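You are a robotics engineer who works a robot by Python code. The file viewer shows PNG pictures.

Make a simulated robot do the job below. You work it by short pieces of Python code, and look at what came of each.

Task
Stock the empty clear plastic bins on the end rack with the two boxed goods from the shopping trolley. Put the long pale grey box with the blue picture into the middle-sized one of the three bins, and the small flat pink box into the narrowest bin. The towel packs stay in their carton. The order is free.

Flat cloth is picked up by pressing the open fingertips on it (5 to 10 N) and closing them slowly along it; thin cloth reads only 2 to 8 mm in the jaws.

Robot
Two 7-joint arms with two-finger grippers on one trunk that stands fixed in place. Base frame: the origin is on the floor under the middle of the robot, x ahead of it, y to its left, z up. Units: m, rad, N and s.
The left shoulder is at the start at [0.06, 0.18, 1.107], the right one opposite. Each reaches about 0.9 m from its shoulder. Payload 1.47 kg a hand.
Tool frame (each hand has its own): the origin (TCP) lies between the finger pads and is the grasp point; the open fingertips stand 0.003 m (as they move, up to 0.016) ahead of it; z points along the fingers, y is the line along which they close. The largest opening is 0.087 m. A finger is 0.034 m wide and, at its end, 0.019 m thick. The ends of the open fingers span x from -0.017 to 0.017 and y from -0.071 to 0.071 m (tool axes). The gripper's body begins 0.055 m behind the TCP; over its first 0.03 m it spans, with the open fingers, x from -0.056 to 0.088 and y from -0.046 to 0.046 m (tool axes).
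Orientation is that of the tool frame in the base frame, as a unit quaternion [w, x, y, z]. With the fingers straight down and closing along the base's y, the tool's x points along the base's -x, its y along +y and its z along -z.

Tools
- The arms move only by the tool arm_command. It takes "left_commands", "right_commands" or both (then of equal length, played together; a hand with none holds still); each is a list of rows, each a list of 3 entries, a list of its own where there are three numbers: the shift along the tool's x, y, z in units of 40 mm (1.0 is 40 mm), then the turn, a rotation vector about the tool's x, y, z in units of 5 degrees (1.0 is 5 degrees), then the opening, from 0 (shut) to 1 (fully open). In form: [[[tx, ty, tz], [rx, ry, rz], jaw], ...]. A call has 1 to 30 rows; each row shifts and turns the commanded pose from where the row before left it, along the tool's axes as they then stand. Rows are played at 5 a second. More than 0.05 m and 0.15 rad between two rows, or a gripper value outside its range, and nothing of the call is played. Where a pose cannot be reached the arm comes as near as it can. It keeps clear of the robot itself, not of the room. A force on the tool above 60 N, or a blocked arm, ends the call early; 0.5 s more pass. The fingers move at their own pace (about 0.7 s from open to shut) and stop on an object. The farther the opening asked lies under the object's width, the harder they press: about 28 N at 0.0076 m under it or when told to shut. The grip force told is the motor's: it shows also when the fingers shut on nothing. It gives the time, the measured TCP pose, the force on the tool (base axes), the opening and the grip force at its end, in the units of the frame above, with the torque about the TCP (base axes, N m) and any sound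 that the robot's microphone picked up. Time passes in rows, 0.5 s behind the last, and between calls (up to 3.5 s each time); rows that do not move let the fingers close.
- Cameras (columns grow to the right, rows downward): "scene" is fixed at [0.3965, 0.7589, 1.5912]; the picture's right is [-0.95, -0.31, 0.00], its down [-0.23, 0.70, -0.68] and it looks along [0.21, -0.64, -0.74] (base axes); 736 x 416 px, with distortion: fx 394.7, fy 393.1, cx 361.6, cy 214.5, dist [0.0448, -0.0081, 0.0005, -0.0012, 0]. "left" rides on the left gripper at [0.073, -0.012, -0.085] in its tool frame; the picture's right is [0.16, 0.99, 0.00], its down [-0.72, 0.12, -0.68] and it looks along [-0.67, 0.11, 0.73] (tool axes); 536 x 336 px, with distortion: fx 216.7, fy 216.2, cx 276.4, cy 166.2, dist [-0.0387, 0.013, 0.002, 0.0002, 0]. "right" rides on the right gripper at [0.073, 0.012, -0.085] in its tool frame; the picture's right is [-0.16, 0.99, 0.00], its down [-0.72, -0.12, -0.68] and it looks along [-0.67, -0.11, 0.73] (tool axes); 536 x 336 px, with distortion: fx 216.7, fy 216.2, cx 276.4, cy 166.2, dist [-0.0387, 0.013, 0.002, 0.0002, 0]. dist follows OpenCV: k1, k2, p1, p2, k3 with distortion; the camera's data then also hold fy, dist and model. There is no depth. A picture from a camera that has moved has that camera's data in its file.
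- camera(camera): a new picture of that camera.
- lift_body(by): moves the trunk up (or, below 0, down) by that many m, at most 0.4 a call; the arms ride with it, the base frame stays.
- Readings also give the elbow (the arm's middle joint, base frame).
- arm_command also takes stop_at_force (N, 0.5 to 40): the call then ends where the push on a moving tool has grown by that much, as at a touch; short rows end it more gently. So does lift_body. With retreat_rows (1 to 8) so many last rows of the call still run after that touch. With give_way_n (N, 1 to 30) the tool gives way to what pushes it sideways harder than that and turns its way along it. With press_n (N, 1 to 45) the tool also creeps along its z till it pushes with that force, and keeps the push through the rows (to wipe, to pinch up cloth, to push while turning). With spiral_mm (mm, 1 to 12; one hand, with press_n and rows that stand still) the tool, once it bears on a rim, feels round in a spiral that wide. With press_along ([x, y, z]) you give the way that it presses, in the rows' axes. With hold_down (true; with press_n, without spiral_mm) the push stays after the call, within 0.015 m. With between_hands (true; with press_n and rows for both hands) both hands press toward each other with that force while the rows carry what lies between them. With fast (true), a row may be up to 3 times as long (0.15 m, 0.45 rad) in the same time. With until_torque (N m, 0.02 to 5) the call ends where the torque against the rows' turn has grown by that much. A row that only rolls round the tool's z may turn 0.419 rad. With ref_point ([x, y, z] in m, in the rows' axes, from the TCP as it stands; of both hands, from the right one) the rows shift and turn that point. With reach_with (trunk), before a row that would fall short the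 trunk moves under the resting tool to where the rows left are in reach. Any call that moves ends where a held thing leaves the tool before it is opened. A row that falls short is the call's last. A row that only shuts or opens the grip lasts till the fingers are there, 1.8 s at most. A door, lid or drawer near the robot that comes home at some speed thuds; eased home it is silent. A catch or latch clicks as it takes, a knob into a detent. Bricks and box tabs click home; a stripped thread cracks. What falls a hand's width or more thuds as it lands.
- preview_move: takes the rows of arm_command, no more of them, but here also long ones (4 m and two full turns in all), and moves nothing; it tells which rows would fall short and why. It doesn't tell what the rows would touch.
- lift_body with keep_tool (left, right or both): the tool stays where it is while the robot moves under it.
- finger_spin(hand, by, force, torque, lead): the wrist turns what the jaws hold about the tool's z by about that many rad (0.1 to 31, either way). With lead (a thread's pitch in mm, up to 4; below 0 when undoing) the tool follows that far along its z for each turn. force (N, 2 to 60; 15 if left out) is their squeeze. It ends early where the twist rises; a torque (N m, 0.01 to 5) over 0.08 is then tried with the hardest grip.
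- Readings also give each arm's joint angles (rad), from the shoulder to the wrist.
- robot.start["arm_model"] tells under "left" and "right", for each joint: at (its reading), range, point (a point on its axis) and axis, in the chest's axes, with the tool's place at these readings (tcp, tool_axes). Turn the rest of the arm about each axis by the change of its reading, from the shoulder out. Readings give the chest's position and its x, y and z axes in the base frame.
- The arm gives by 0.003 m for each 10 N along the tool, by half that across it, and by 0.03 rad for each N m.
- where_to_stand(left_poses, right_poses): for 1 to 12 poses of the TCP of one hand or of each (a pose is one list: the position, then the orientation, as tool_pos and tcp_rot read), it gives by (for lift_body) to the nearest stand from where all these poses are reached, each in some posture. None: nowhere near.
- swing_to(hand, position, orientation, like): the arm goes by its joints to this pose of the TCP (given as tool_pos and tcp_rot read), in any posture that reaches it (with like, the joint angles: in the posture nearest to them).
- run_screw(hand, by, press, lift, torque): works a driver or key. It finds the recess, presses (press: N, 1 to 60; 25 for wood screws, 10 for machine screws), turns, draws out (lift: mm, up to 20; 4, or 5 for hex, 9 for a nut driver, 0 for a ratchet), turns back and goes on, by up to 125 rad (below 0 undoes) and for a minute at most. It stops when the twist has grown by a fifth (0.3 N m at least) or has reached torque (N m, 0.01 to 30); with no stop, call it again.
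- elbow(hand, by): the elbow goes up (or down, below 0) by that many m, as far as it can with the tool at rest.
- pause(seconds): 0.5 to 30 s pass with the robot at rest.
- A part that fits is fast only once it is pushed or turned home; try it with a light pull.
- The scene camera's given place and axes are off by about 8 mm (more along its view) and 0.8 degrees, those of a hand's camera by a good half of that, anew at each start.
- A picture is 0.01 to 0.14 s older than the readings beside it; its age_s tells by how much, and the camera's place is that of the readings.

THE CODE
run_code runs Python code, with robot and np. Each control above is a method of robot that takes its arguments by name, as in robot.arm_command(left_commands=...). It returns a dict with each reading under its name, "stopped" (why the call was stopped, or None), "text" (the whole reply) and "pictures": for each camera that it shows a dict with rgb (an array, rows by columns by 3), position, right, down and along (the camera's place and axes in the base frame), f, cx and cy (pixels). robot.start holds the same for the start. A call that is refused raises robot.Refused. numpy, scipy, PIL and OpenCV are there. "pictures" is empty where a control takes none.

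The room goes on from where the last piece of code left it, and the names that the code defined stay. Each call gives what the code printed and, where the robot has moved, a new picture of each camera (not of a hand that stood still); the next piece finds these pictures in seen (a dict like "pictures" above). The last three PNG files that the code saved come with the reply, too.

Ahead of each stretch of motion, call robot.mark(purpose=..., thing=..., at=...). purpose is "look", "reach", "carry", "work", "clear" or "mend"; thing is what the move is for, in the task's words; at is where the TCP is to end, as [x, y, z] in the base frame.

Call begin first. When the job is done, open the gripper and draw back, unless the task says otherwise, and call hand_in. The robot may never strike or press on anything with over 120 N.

Request:
begin()

```text
The code runs in /workdir/runs/start0.
clock: 0.0
left_tool_pos: [0.4322, 0.3122, 1.232]
left_tcp_rot: [0.0, 0.0, 1.0, 0.001]
left_wrist_force: [0.7, 0.1, -0.1]
left_moment: [0.02, -0.02, 0.01]
left_grip_width: 0.0869
left_grasp_force: 0.0
left_joint angles: [0.096, -0.007, 0.054, 1.749, -0.354, 1.396, 0.021]
left_elbow: [0.0934, 0.3066, 1.4491]
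right_tool_pos: [0.5431, -0.1784, 1.2309]
right_tcp_rot: [0.0, 0.0, 1.0, 0.0]
right_wrist_force: [0.2, -0.7, -0.9]
right_moment: [0.0, -0.01, -0.04]
right_grip_width: 0.0868
right_grasp_force: 0.0
right_joint angles: [-0.18, 0.347, 0.059, 1.431, -0.363, 1.459, 0.295]
right_elbow: [0.215, -0.2641, 1.4254]
trunk travel left (down, up): [-0.106, 0.124]
chest position: [0.0301, -0.0003, 1.1071]
chest axes: [[1.0, 0.0, 0.0], [0.0, 1.0, 0.0], [0.0, 0.0, 1.0]]
at 0 s; pictures: scene, right, left
```

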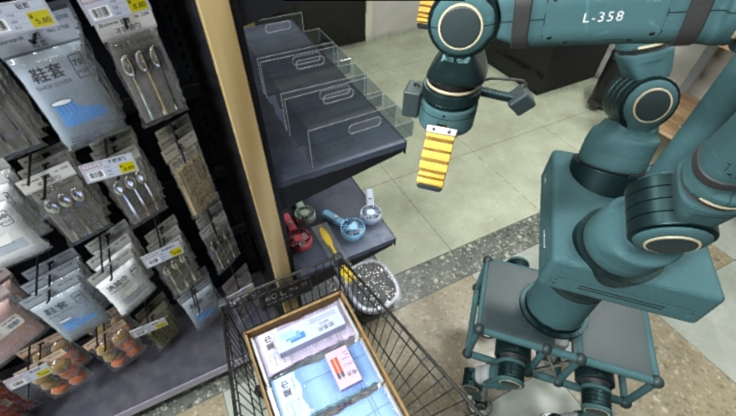

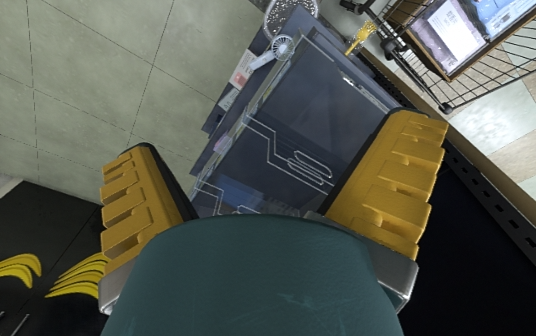

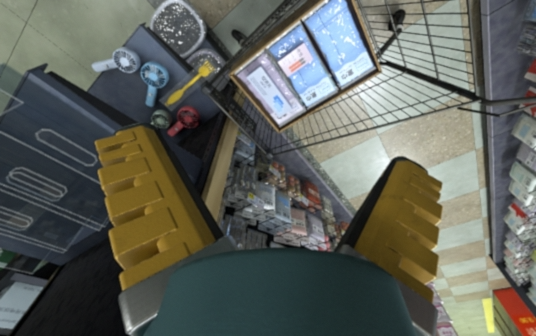

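```python
from PIL import Image
import cv2
st=robot.start
print(st.keys())
for k,p in st['pictures'].items():
    print(k,{a:b for a,b in p.items() if a!='rgb'})
print(st['arm_model'])
def save(p,name,box=None,s=3):
    im=Image.fromarray(p['rgb'] if isinstance(p,dict) else p)
    if box: im=im.crop(box)
    im=im.resize((int(im.width*s),int(im.height*s)),Image.LANCZOS); im.save(name)
P0=st['pictures']
save(P0['scene'],'a.png',(220,0,440,200),5)
save(P0['scene'],'b.png',(220,250,440,416),6)
save(P0['left'],'c.png',None,3)
```

```text
dict_keys(['stopped', 'text', 'clock', 'left_tool_pos', 'left_tcp_rot', 'left_wrist_force', 'left_moment', 'left_grip_width', 'left_grasp_force', 'left_joint angles', 'left_elbow', 'right_tool_pos', 'right_tcp_rot', 'right_wrist_force', 'right_moment', 'right_grip_width', 'right_grasp_force', 'right_joint angles', 'right_elbow', 'trunk travel left (down, up)', 'chest position', 'chest axes', 'pictures', 'arm_model'])
scene {'position': array([0.3965, 0.7589, 1.5912]), 'right': array([-0.9501, -0.3118,  0.    ]), 'down': array([-0.2299,  0.7004, -0.6757]), 'along': array([ 0.2107, -0.6421, -0.7371]), 'f': 394.7, 'cx': 361.6, 'cy': 214.5, 'fy': 393.1, 'dist': array([ 0.0448, -0.0081,  0.0005, -0.0012,  0.    ]), 'model': 'radial', 'age_s': 0.032}
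right {'position': array([ 0.4696, -0.1682,  1.3167]), 'right': array([1.578e-01, 9.874e-01, 6.000e-04]), 'down': array([ 0.7224, -0.1159,  0.6817]), 'along': array([ 0.6733, -0.1071, -0.7316]), 'f': 216.7, 'cx': 276.4, 'cy': 166.2, 'fy': 216.2, 'dist': array([-0.0387,  0.013 ,  0.002 ,  0.0002,  0.    ]), 'model': 'radial', 'age_s': 0.031}
left {'position': array([0.3592, 0.2997, 1.3181]), 'right': array([-1.587e-01,  9.873e-01,  7.000e-04]), 'down': array([0.724 , 0.1158, 0.68  ]), 'along': array([ 0.6714,  0.1084, -0.7332]), 'f': 216.7, 'cx': 276.4, 'cy': 166.2, 'fy': 216.2, 'dist': array([-0.0387,  0.013 ,  0.002 ,  0.0002,  0.    ]), 'model': 'radial', 'age_s': 0.019}
{'left': {'at': [0.09529, -0.00698, 0.05393, 1.74865, -0.35483, 1.39626, 0.02025], 'range': [[-2.25147, 2.25147], [-1.46608, 2.05949], [-2.56563, 2.56563], [0.03491, 2.56563], [-2.86234, 2.86234], [-2.00713, 2.00713], [-3.00197, 3.00197]], 'point': [[0.03, 0.1229, -0.1556], [0.03, 0.1797, 0.0], [0.0292, 0.2171, 0.1026], [0.065, 0.3058, 0.3417], [0.1772, 0.3166, 0.3577], [0.4022, 0.312, 0.318], [0.4022, 0.312, 0.248]], 'axis': [[0.0, 0.3429, 0.9394], [-0.0952, 0.9351, -0.3413], [0.0069, -0.3423, -0.9396], [-0.0414, 0.9387, -0.3423], [-0.9846, 0.02, 0.1738], [0.0203, 0.9998, 0.0], [0.0001, 0.0, 1.0]], 'slides': [False, False, False, False, False, False, False], 'tcp': [0.4021, 0.312, 0.1256], 'tool_axes': [[-1.0, 0.0, 0.0001], [0.0, 1.0, 0.0], [-0.0001, 0.0, -1.0]]}, 'right': {'at': [-0.17977, 0.3468, 0.05917, 1.43065, -0.36233, 1.45822, 0.29444], 'range': [[-2.25147, 2.25147], [-1.46608, 2.05949], [-2.56563, 2.56563], [0.03491, 2.56563], [-2.86234, 2.86234], [-2.00713, 2.00713], [-3.00197, 3.00197]], 'point': [[0.03, -0.1229, -0.1556], [0.03, -0.1797, 0.0], [0.0665, -0.2087, 0.0988], [0.186, -0.264, 0.3201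], [0.2958, -0.2446, 0.3429], [0.5131, -0.1787, 0.3172], [0.5131, -0.1787, 0.2472]], 'axis': [[0.0, 0.3429, -0.9394], [-0.1787, 0.9242, 0.3374], [0.3343, -0.2654, 0.9043], [-0.2332, 0.9064, 0.3523], [0.9509, 0.2883, -0.1124], [-0.2902, 0.957, 0.0001], [-0.0001, 0.0001, -1.0]], 'slides': [False, False, False, False, False, False, False], 'tcp': [0.5131, -0.1787, 0.1248], 'tool_axes': [[-1.0, 0.0, 0.0001], [0.0, 1.0, 0.0001], [-0.0001, 0.0001, -1.0]]}}
at 0 s; pictures: a.png, b.png, c.png
```

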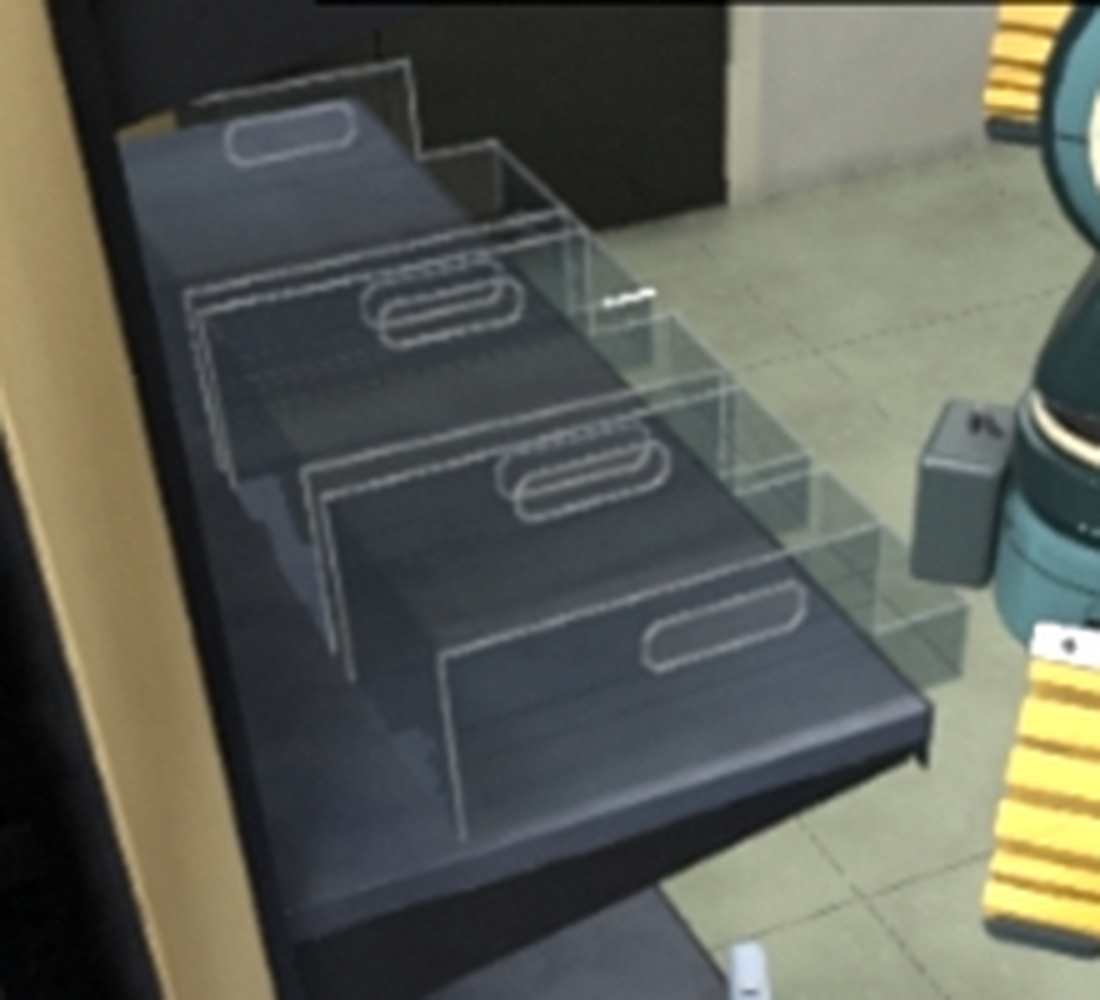

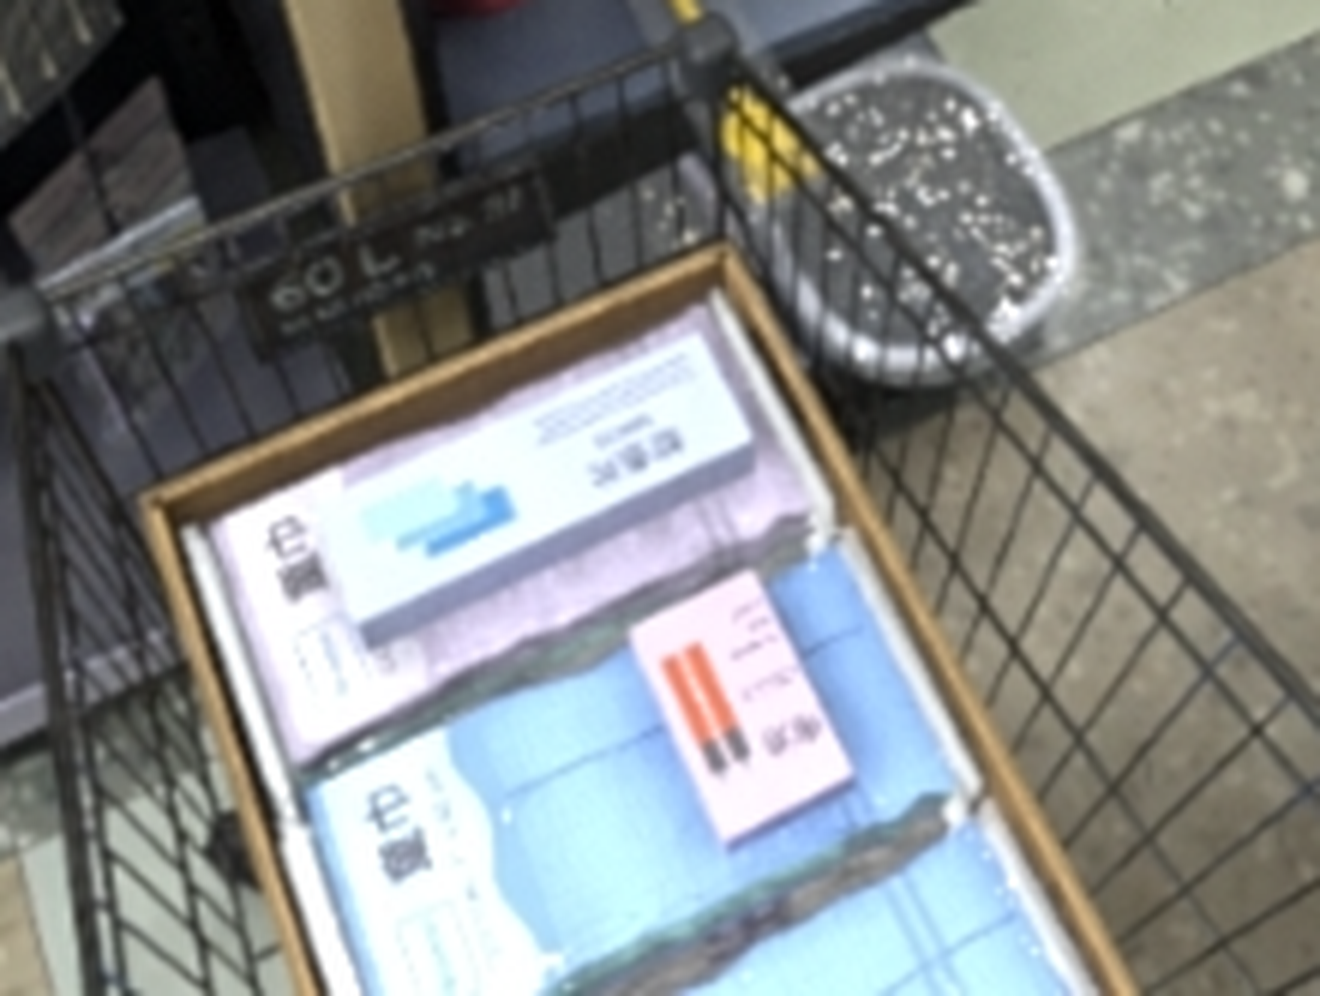

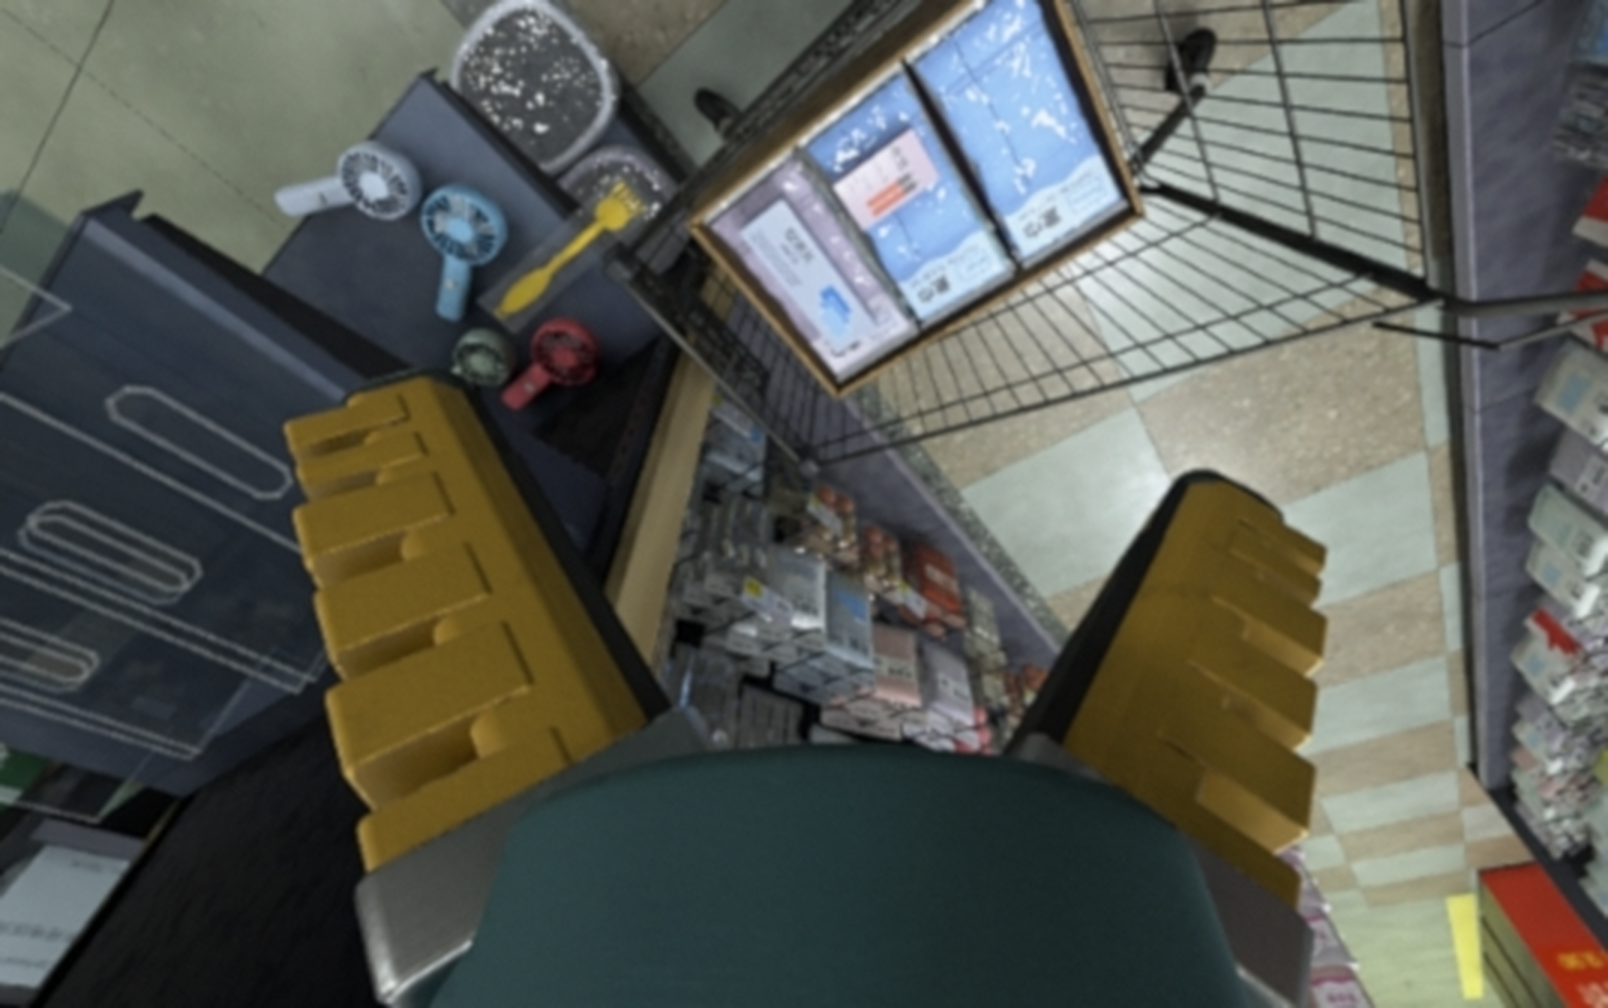

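```python
save(P0['right'],'a.png',(170,0,420,230),5)
save(P0['left'],'b.png',(220,0,400,140),8)
save(P0['left'],'c.png',(0,40,180,290),5)
```

```text
at 0 s; pictures: a.png, b.png, c.png
```

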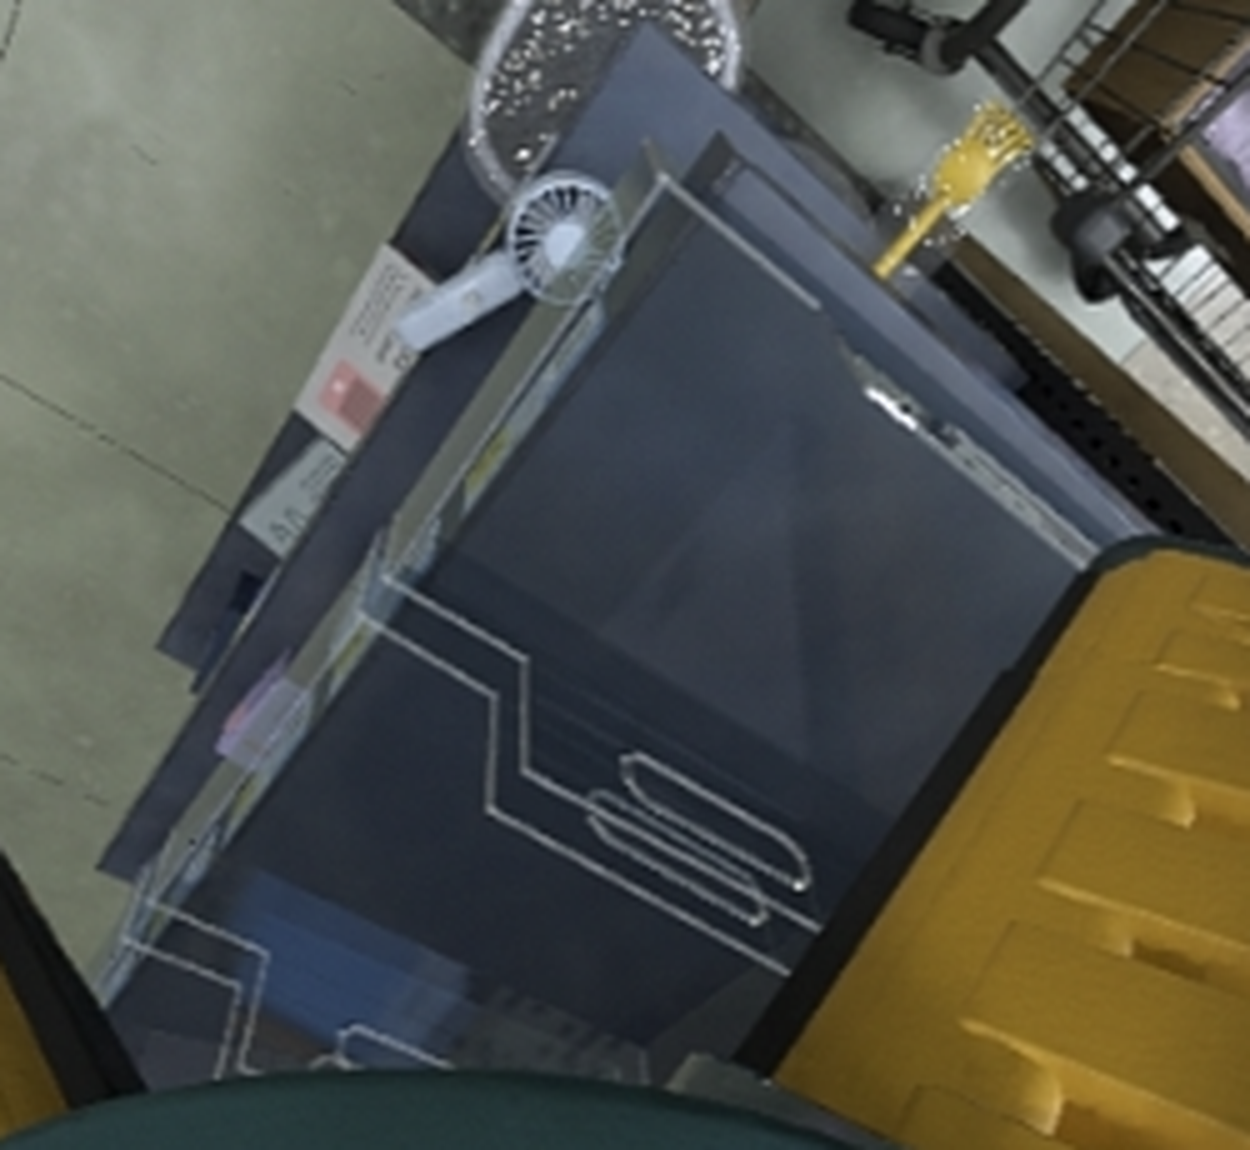

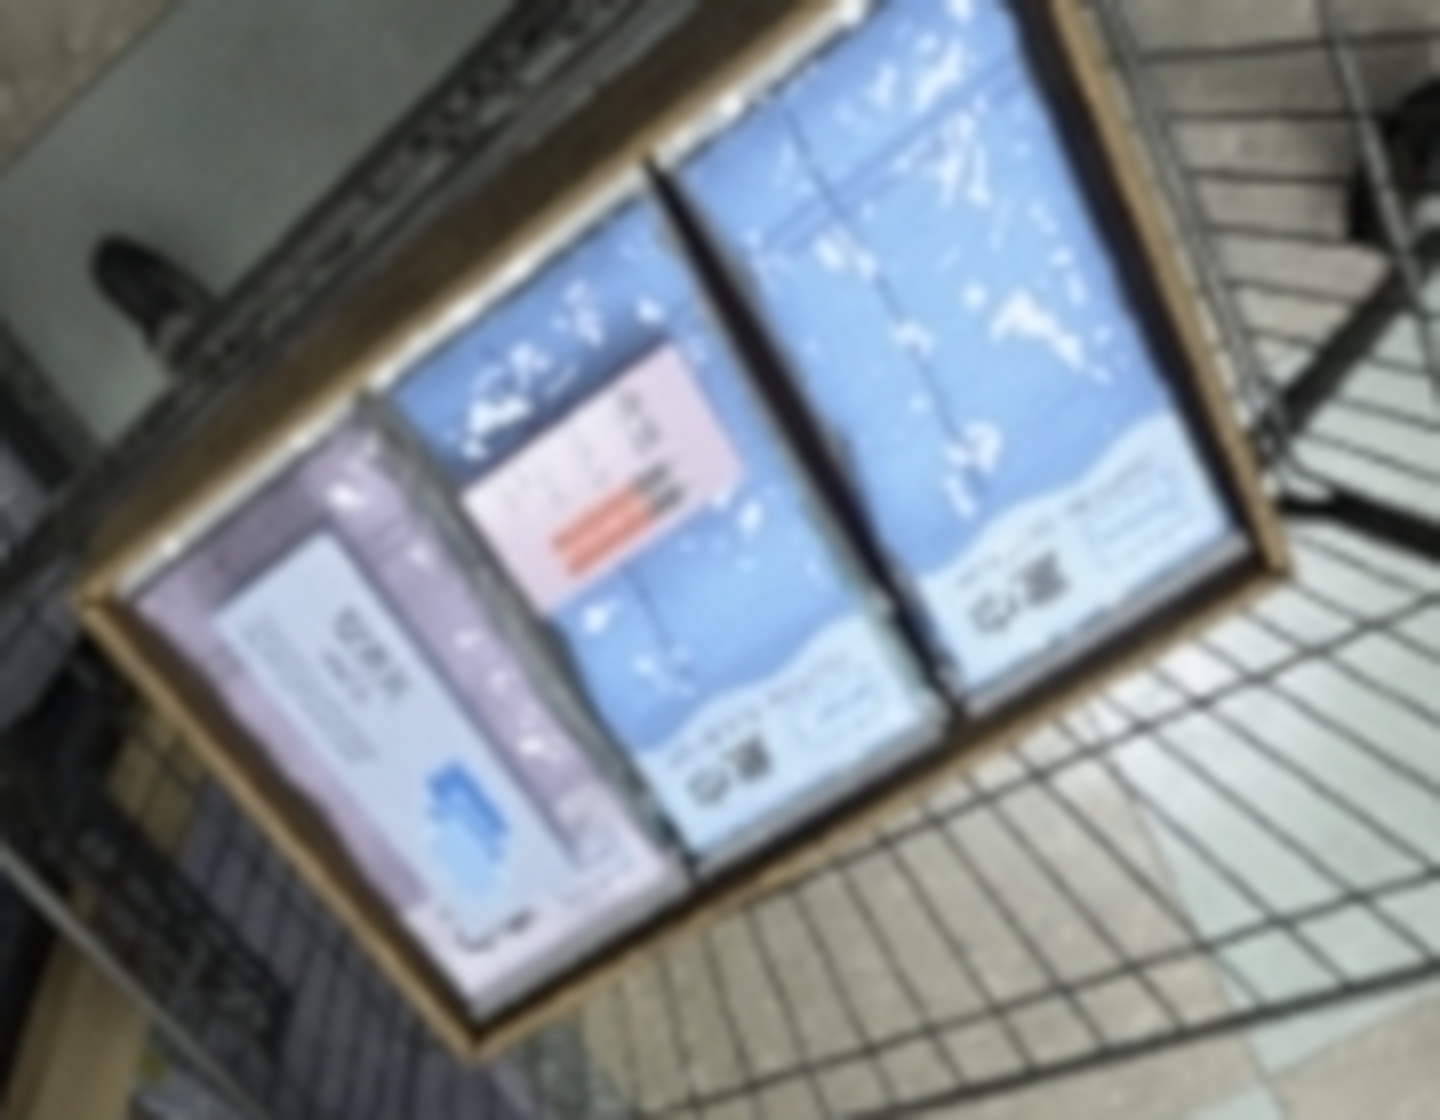

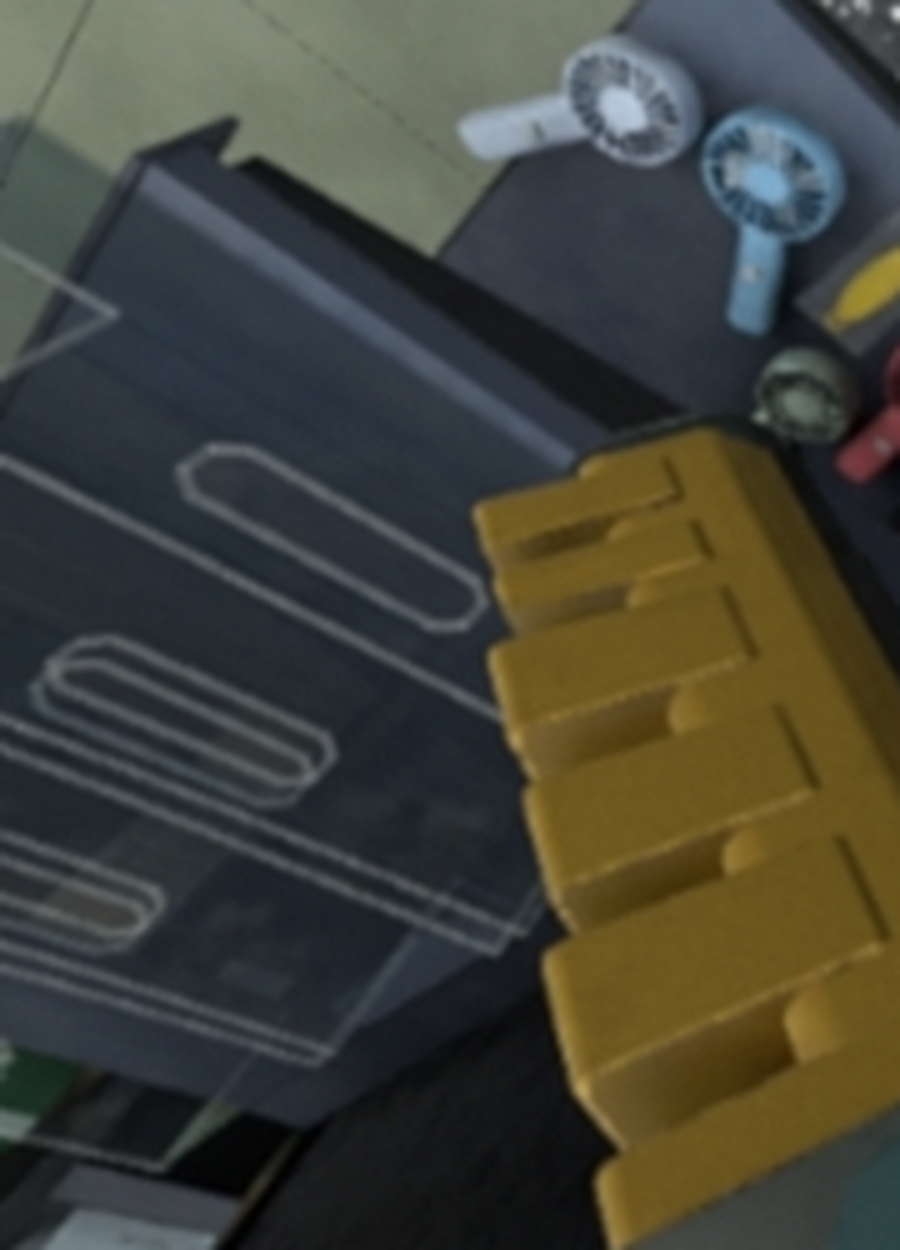

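```python
def ray(p,uv):
    K=np.array([[p['f'],0,p['cx']],[0,p.get('fy',p['f']),p['cy']],[0,0,1]])
    n=cv2.undistortPoints(np.array([[uv]],float),K,np.array(p['dist']))[0,0]
    d=n[0]*np.array(p['right'])+n[1]*np.array(p['down'])+np.array(p['along'])
    return np.array(p['position']),d/np.linalg.norm(d)
def proj(p,X):
    X=np.atleast_2d(X)-p['position']
    c=np.stack([X@p['right'],X@p['down'],X@p['along']],1)
    K=np.array([[p['f'],0,p['cx']],[0,p.get('fy',p['f']),p['cy']],[0,0,1]])
    return cv2.projectPoints(c,np.zeros(3),np.zeros(3),K,np.array(p['dist']))[0][:,0]
def tri(*obs):
    A=np.zeros((3,3));b=np.zeros(3);rs=[ray(p,uv) for p,uv in obs]
    for o,d in rs:
        M=np.eye(3)-np.outer(d,d);A+=M;b+=M@o
    X=np.linalg.solve(A,b)
    return X,[round(float(np.linalg.norm(np.cross(X-o,d))),4) for o,d in rs]
def onz(p,uv,z):
    o,d=ray(p,uv);return o+d*(z-o[2])/d[2]
def C(x0,y0,s): return lambda u,v:(x0+(u+.5)/s-.5,y0+(v+.5)/s-.5)
np.set_printoptions(precision=4,suppress=True)
S,L,R=P0['scene'],P0['left'],P0['right']
sa=C(220,0,5);ra=C(170,0,5);lc=C(0,40,5);sb=C(220,250,6);lb=C(220,0,8)
F={
'w1 lowfront':[(S,sa(965,600)),(R,ra(663,177))],
'w1 step':[(S,sa(875,632)),(L,lc(118,314))],
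'w2 lowfront':[(S,sa(815,470)),(R,ra(385,577))],
'w2 step':[(S,sa(735,497)),(R,ra(525,660))],
'w2 topfront':[(S,sa(737,385)),(R,ra(527,772))],
'w3 lowfront':[(S,sa(808,455)),(R,ra(362,617))],
'w3 step':[(S,sa(722,478)),(R,ra(495,697))],
'w3 topfront':[(S,sa(722,372)),(R,ra(490,808))],
'w4 lowfront':[(S,sa(672,315)),(R,ra(150,903))],
'w4 step':[(S,sa(592,335)),(R,ra(265,957))],
'w4 topfront':[(S,sa(585,232)),(R,ra(243,1068))],
'w5 lowfront':[(S,sa(655,292)),(R,ra(125,940))],
'w5 step':[(S,sa(575,312)),(R,ra(240,988))],
'w2 topback':[(S,sa(322,497)),(L,lc(525,935))],
'w3 topback':[(S,sa(305,470)),(L,lc(500,953))],
'w4 topback':[(S,sa(200,315)),(L,lc(333,1052))],
'w5 topback':[(S,sa(187,294)),(L,lc(320,1063))],
'shelf corner':[(S,sa(930,700)),(L,lc(137,158))],
'grey1':[(S,sb(697,330)),(L,lb(213,620))],
'grey2':[(S,sb(753,440)),(L,lb(325,533))],
'grey3':[(S,sb(360,622)),(L,lb(570,865))],
'grey4':[(S,sb(315,497)),(L,lb(465,945))],
'pink1':[(S,sb(753,568)),(L,lb(462,497))],
'pink2':[(S,sb(853,775)),(L,lb(673,343))],
'pink3':[(S,sb(727,840)),(L,lb(745,470))],
'pink4':[(S,sb(628,628)),(L,lb(540,615))],
'carton1':[(S,sb(727,248)),(L,lb(78,602))],
'carton2':[(S,sb(143,497)),(L,lb(470,1057))],
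'trolley1':[(S,sb(705,40)),(L,(620/3,268/3))],
'trolley2':[(S,sb(20,320)),(L,(808/3,465/3))],
}
T={}
for k,v in F.items():
    T[k],e=tri(*v);print(k,T[k],e)
```

```text
w1 lowfront [ 0.5451 -0.1437  0.9812] [0.0037, 0.0037]
w1 step [ 0.586  -0.0963  0.9844] [0.0004, 0.0004]
w2 lowfront [ 0.6589 -0.2516  0.9751] [0.0053, 0.0053]
w2 step [ 0.6966 -0.2076  0.9775] [0.0023, 0.0023]
w2 topfront [ 0.6954 -0.2064  1.046 ] [0.003, 0.003]
w3 lowfront [ 0.6687 -0.2627  0.9785] [0.0027, 0.0027]
w3 step [ 0.7094 -0.2213  0.9798] [0.0018, 0.0018]
w3 topfront [ 0.7095 -0.2215  1.0442] [0.0022, 0.0022]
w4 lowfront [ 0.8007 -0.3999  0.9776] [0.0027, 0.0027]
w4 step [ 0.841  -0.3577  0.9796] [0.0011, 0.0011]
w4 topfront [ 0.8412 -0.356   1.0445] [0.0023, 0.0023]
w5 lowfront [ 0.8192 -0.4193  0.9812] [0.0025, 0.0025]
w5 step [ 0.8591 -0.3762  0.9825] [0.0016, 0.0016]
w2 topback [ 0.8618 -0.0297  1.0486] [0.0009, 0.0009]
w3 topback [ 0.8796 -0.0474  1.0499] [0.0015, 0.0015]
w4 topback [ 1.0136 -0.1869  1.0459] [0.0005, 0.0005]
w5 topback [ 1.0298 -0.2022  1.047 ] [0.002, 0.002]
shelf corner [ 0.5562 -0.1151  0.9325] [0.0019, 0.0019]
grey1 [0.641  0.243  0.5933] [0.002, 0.002]
grey2 [0.5987 0.2854 0.5901] [0.0007, 0.0007]
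grey3 [0.7334 0.4141 0.5805] [0.0014, 0.0014]
grey4 [0.7756 0.3719 0.5914] [0.0003, 0.0003]
pink1 [0.5797 0.3382 0.5799] [0.0011, 0.0011]
pink2 [0.5103 0.409  0.5797] [0.0005, 0.0005]
pink3 [0.5513 0.4489 0.5776] [0.0006, 0.0006]
pink4 [0.6231 0.3788 0.5755] [0.0011, 0.0011]
carton1 [0.6493 0.1843 0.572 ] [0.001, 0.001]
carton2 [0.8575 0.3871 0.5656] [0.0027, 0.0027]
trolley1 [0.6774 0.1253 0.6533] [0.0036, 0.0036]
trolley2 [0.9142 0.3602 0.652 ] [0.0009, 0.0009]
at 0 s; pictures: none, as the robot has not moved
```

```python
pts={'w1':[(442,657),(880,523),(875,632),(965,600)],'w2':[(322,497),(737,385),(735,497),(815,470)],'w3':[(305,470),(722,372),(722,478),(808,455)],'w4':[(200,315),(585,232),(592,335),(672,315)],'w5':[(187,294),(568,212),(575,312),(655,292)],'w6':[(190,103),(408,62),(420,157),(497,143)]}
a=np.radians(44.5);U=np.array([np.cos(a),np.sin(a),0]);V=np.array([-np.sin(a),np.cos(a),0])
for k,v in pts.items():
    q=[onz(S,sa(*p),z) for p,z in zip(v,[1.046,1.046,0.98,0.98])]
    print(k,[ (round(x@U,3),round(x@V,3)) for x in q],q[0],q[1])
x=onz(L,lc(163,1170),1.046);print(x,x@U,x@V)
for k in T: print(k,round(T[k]@U,3),round(T[k]@V,3),round(T[k][2],3))
for p in [(463,838),(962,678),(350,680),(235,487)]:
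  for z in (0.93,0.94):
    x=onz(S,sa(*p),z);print(p,z,x@U,x@V)
save(S,'a.png',None,2.5)
save(R,'b.png',None,3)
```

```text
w1 [(np.float64(0.587), np.float64(-0.476)), (np.float64(0.349), np.float64(-0.485)), (np.float64(0.347), np.float64(-0.485)), (np.float64(0.289), np.float64(-0.49))] [0.7526 0.0721 1.046 ] [ 0.5888 -0.1013  1.046 ]
w2 [(np.float64(0.592), np.float64(-0.631)), (np.float64(0.351), np.float64(-0.64)), (np.float64(0.353), np.float64(-0.636)), (np.float64(0.299), np.float64(-0.641))] [ 0.8648 -0.0351  1.046 ] [ 0.6988 -0.2102  1.046 ]
w3 [(np.float64(0.592), np.float64(-0.66)), (np.float64(0.352), np.float64(-0.656)), (np.float64(0.351), np.float64(-0.658)), (np.float64(0.294), np.float64(-0.658))] [ 0.8843 -0.0558  1.046 ] [ 0.711  -0.2212  1.046 ]
w4 [(np.float64(0.592), np.float64(-0.845)), (np.float64(0.351), np.float64(-0.846)), (np.float64(0.349), np.float64(-0.846)), (np.float64(0.292), np.float64(-0.847))] [ 1.014  -0.1877  1.046 ] [ 0.8427 -0.3573  1.046 ]
w5 [(np.float64(0.591), np.float64(-0.872)), (np.float64(0.349), np.float64(-0.875)), (np.float64(0.347), np.float64(-0.879)), (np.float64(0.288), np.float64(-0.881))] [ 1.033 -0.208  1.046] [ 0.8623 -0.3795  1.046 ]
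w6 [(np.float64(0.511), np.float64(-1.133)), (np.float64(0.356), np.float64(-1.136)), (np.float64(0.353), np.float64(-1.14)), (np.float64(0.294), np.float64(-1.139))] [ 1.159  -0.4497  1.046 ] [ 1.0501 -0.5614  1.046 ]
[ 1.2143 -0.3834  1.046 ] 0.5973186866054858 -1.1245593419982474
w1 lowfront 0.288 -0.485 0.981
w1 step 0.351 -0.479 0.984
w2 lowfront 0.294 -0.641 0.975
w2 step 0.351 -0.636 0.978
w2 topfront 0.351 -0.635 1.046
w3 lowfront 0.293 -0.656 0.978
w3 step 0.351 -0.655 0.98
w3 topfront 0.351 -0.655 1.044
w4 lowfront 0.291 -0.846 0.978
w4 step 0.349 -0.845 0.98
w4 topfront 0.35 -0.844 1.045
w5 lowfront 0.29 -0.873 0.981
w5 step 0.349 -0.87 0.983
w2 topback 0.594 -0.625 1.049
w3 topback 0.594 -0.65 1.05
w4 topback 0.592 -0.844 1.046
w5 topback 0.593 -0.866 1.047
shelf corner 0.316 -0.472 0.933
grey1 0.627 -0.276 0.593
grey2 0.627 -0.216 0.59
grey3 0.813 -0.219 0.58
grey4 0.814 -0.278 0.591
pink1 0.65 -0.165 0.58
pink2 0.651 -0.066 0.58
pink3 0.708 -0.066 0.578
pink4 0.71 -0.167 0.575
carton1 0.592 -0.324 0.572
carton2 0.883 -0.325 0.566
trolley1 0.571 -0.385 0.653
trolley2 0.905 -0.384 0.652
(463, 838) 0.93 0.5858003877280715 -0.4830587524985553
(463, 838) 0.94 0.5892626299549123 -0.4717696721133955
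(962, 678) 0.93 0.28682522462979 -0.4870358558829577
(962, 678) 0.94 0.2948091722876392 -0.4756866257188445
(350, 680) 0.93 0.5924590669942799 -0.6356518752993966
(350, 680) 0.94 0.5958206032431079 -0.6220549739402375
(235, 487) 0.93 0.5894649124661832 -0.8557109783347864
(235, 487) 0.94 0.5928717323588119 -0.838785899373761
at 0 s; pictures: a.png, b.png
```

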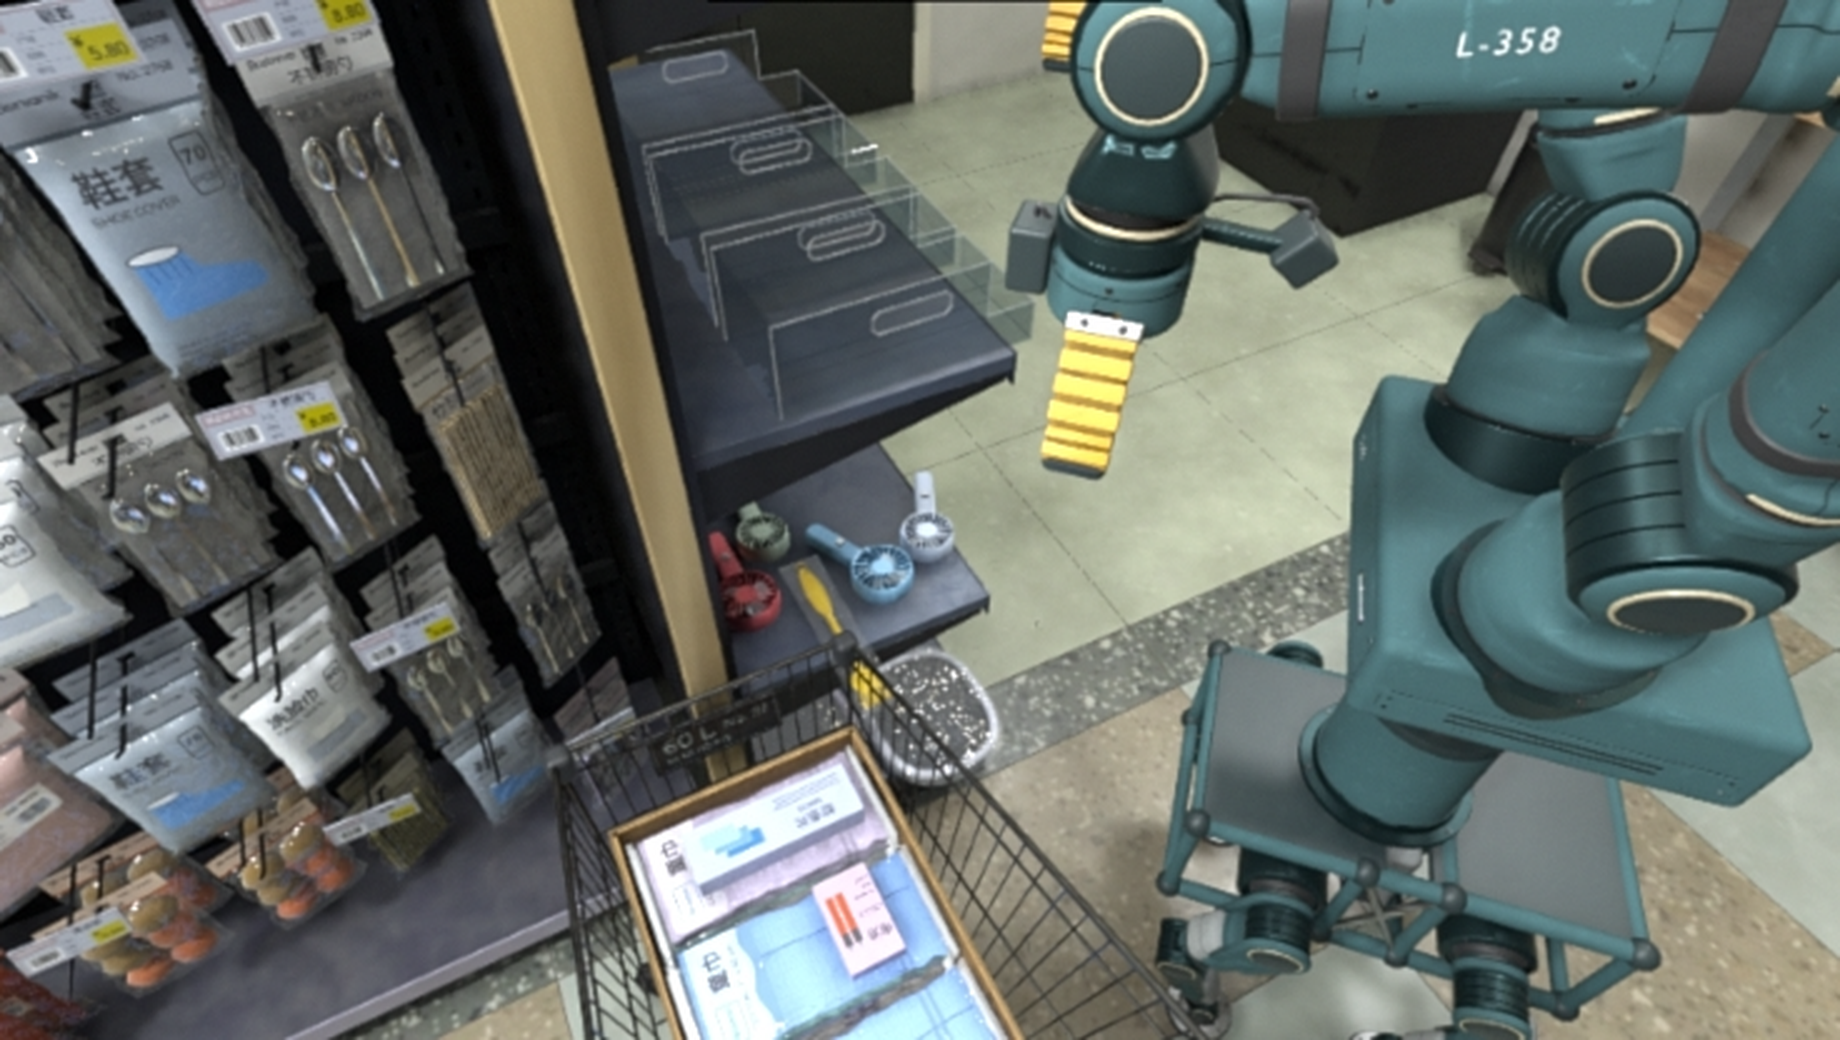

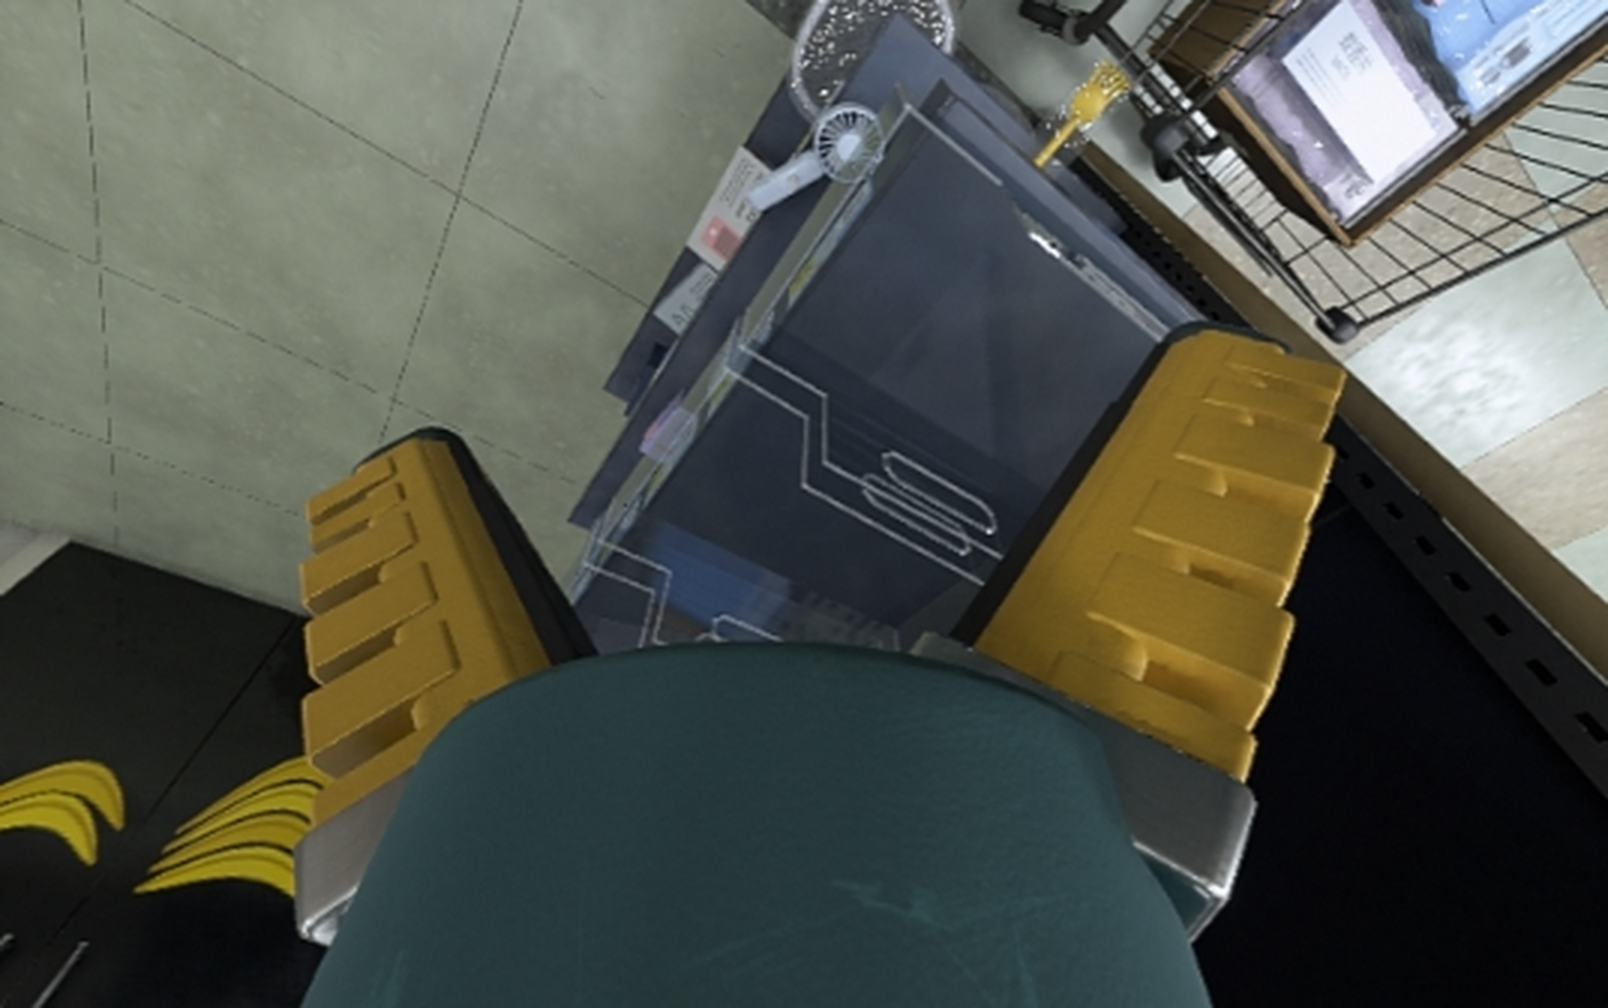

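```python
def gam(p,g=0.45): 
    a=p['rgb'] if isinstance(p,dict) else p
    return (255*(a/255.)**g).astype(np.uint8)
def avg(cam,n=6):
    ps=[robot.camera(camera=cam)['pictures'][cam] for i in range(n)]
    p=dict(ps[-1]);p['rgb']=np.mean([q['rgb'].astype(float) for q in ps],0).round().astype(np.uint8);return p
S2=avg('scene');L2=avg('left');R2=avg('right')
save(gam(S2),'a.png',(180,0,440,160),6)
save(gam(L2),'b.png',None,3)
save(gam(R2),'c.png',None,3)
def onV(p,uv,v):
    o,d=ray(p,uv);return o+d*(v-o@V)/(d@V)
def uvz(x): return np.array([x@U,x@V,x[2]])
for q in [(120,130),(380,30),(80,0),(380,0),(290,915),(295,945),(930,700),(300,1080)]:
    print(q,uvz(onV(S,sa(*q),-0.472)))
```

```text
(120, 130) [ 0.6811 -0.472   1.2994]
(380, 30) [ 0.5826 -0.472   1.317 ]
(80, 0) [ 0.6847 -0.472   1.3415]
(380, 0) [ 0.5813 -0.472   1.3266]
(290, 915) [ 0.6819 -0.472   0.925 ]
(295, 945) [ 0.6826 -0.472   0.9048]
(930, 700) [ 0.3168 -0.472   0.935 ]
(300, 1080) [ 0.6951 -0.472   0.8101]
at 0 s; pictures: a.png, b.png, c.png
```

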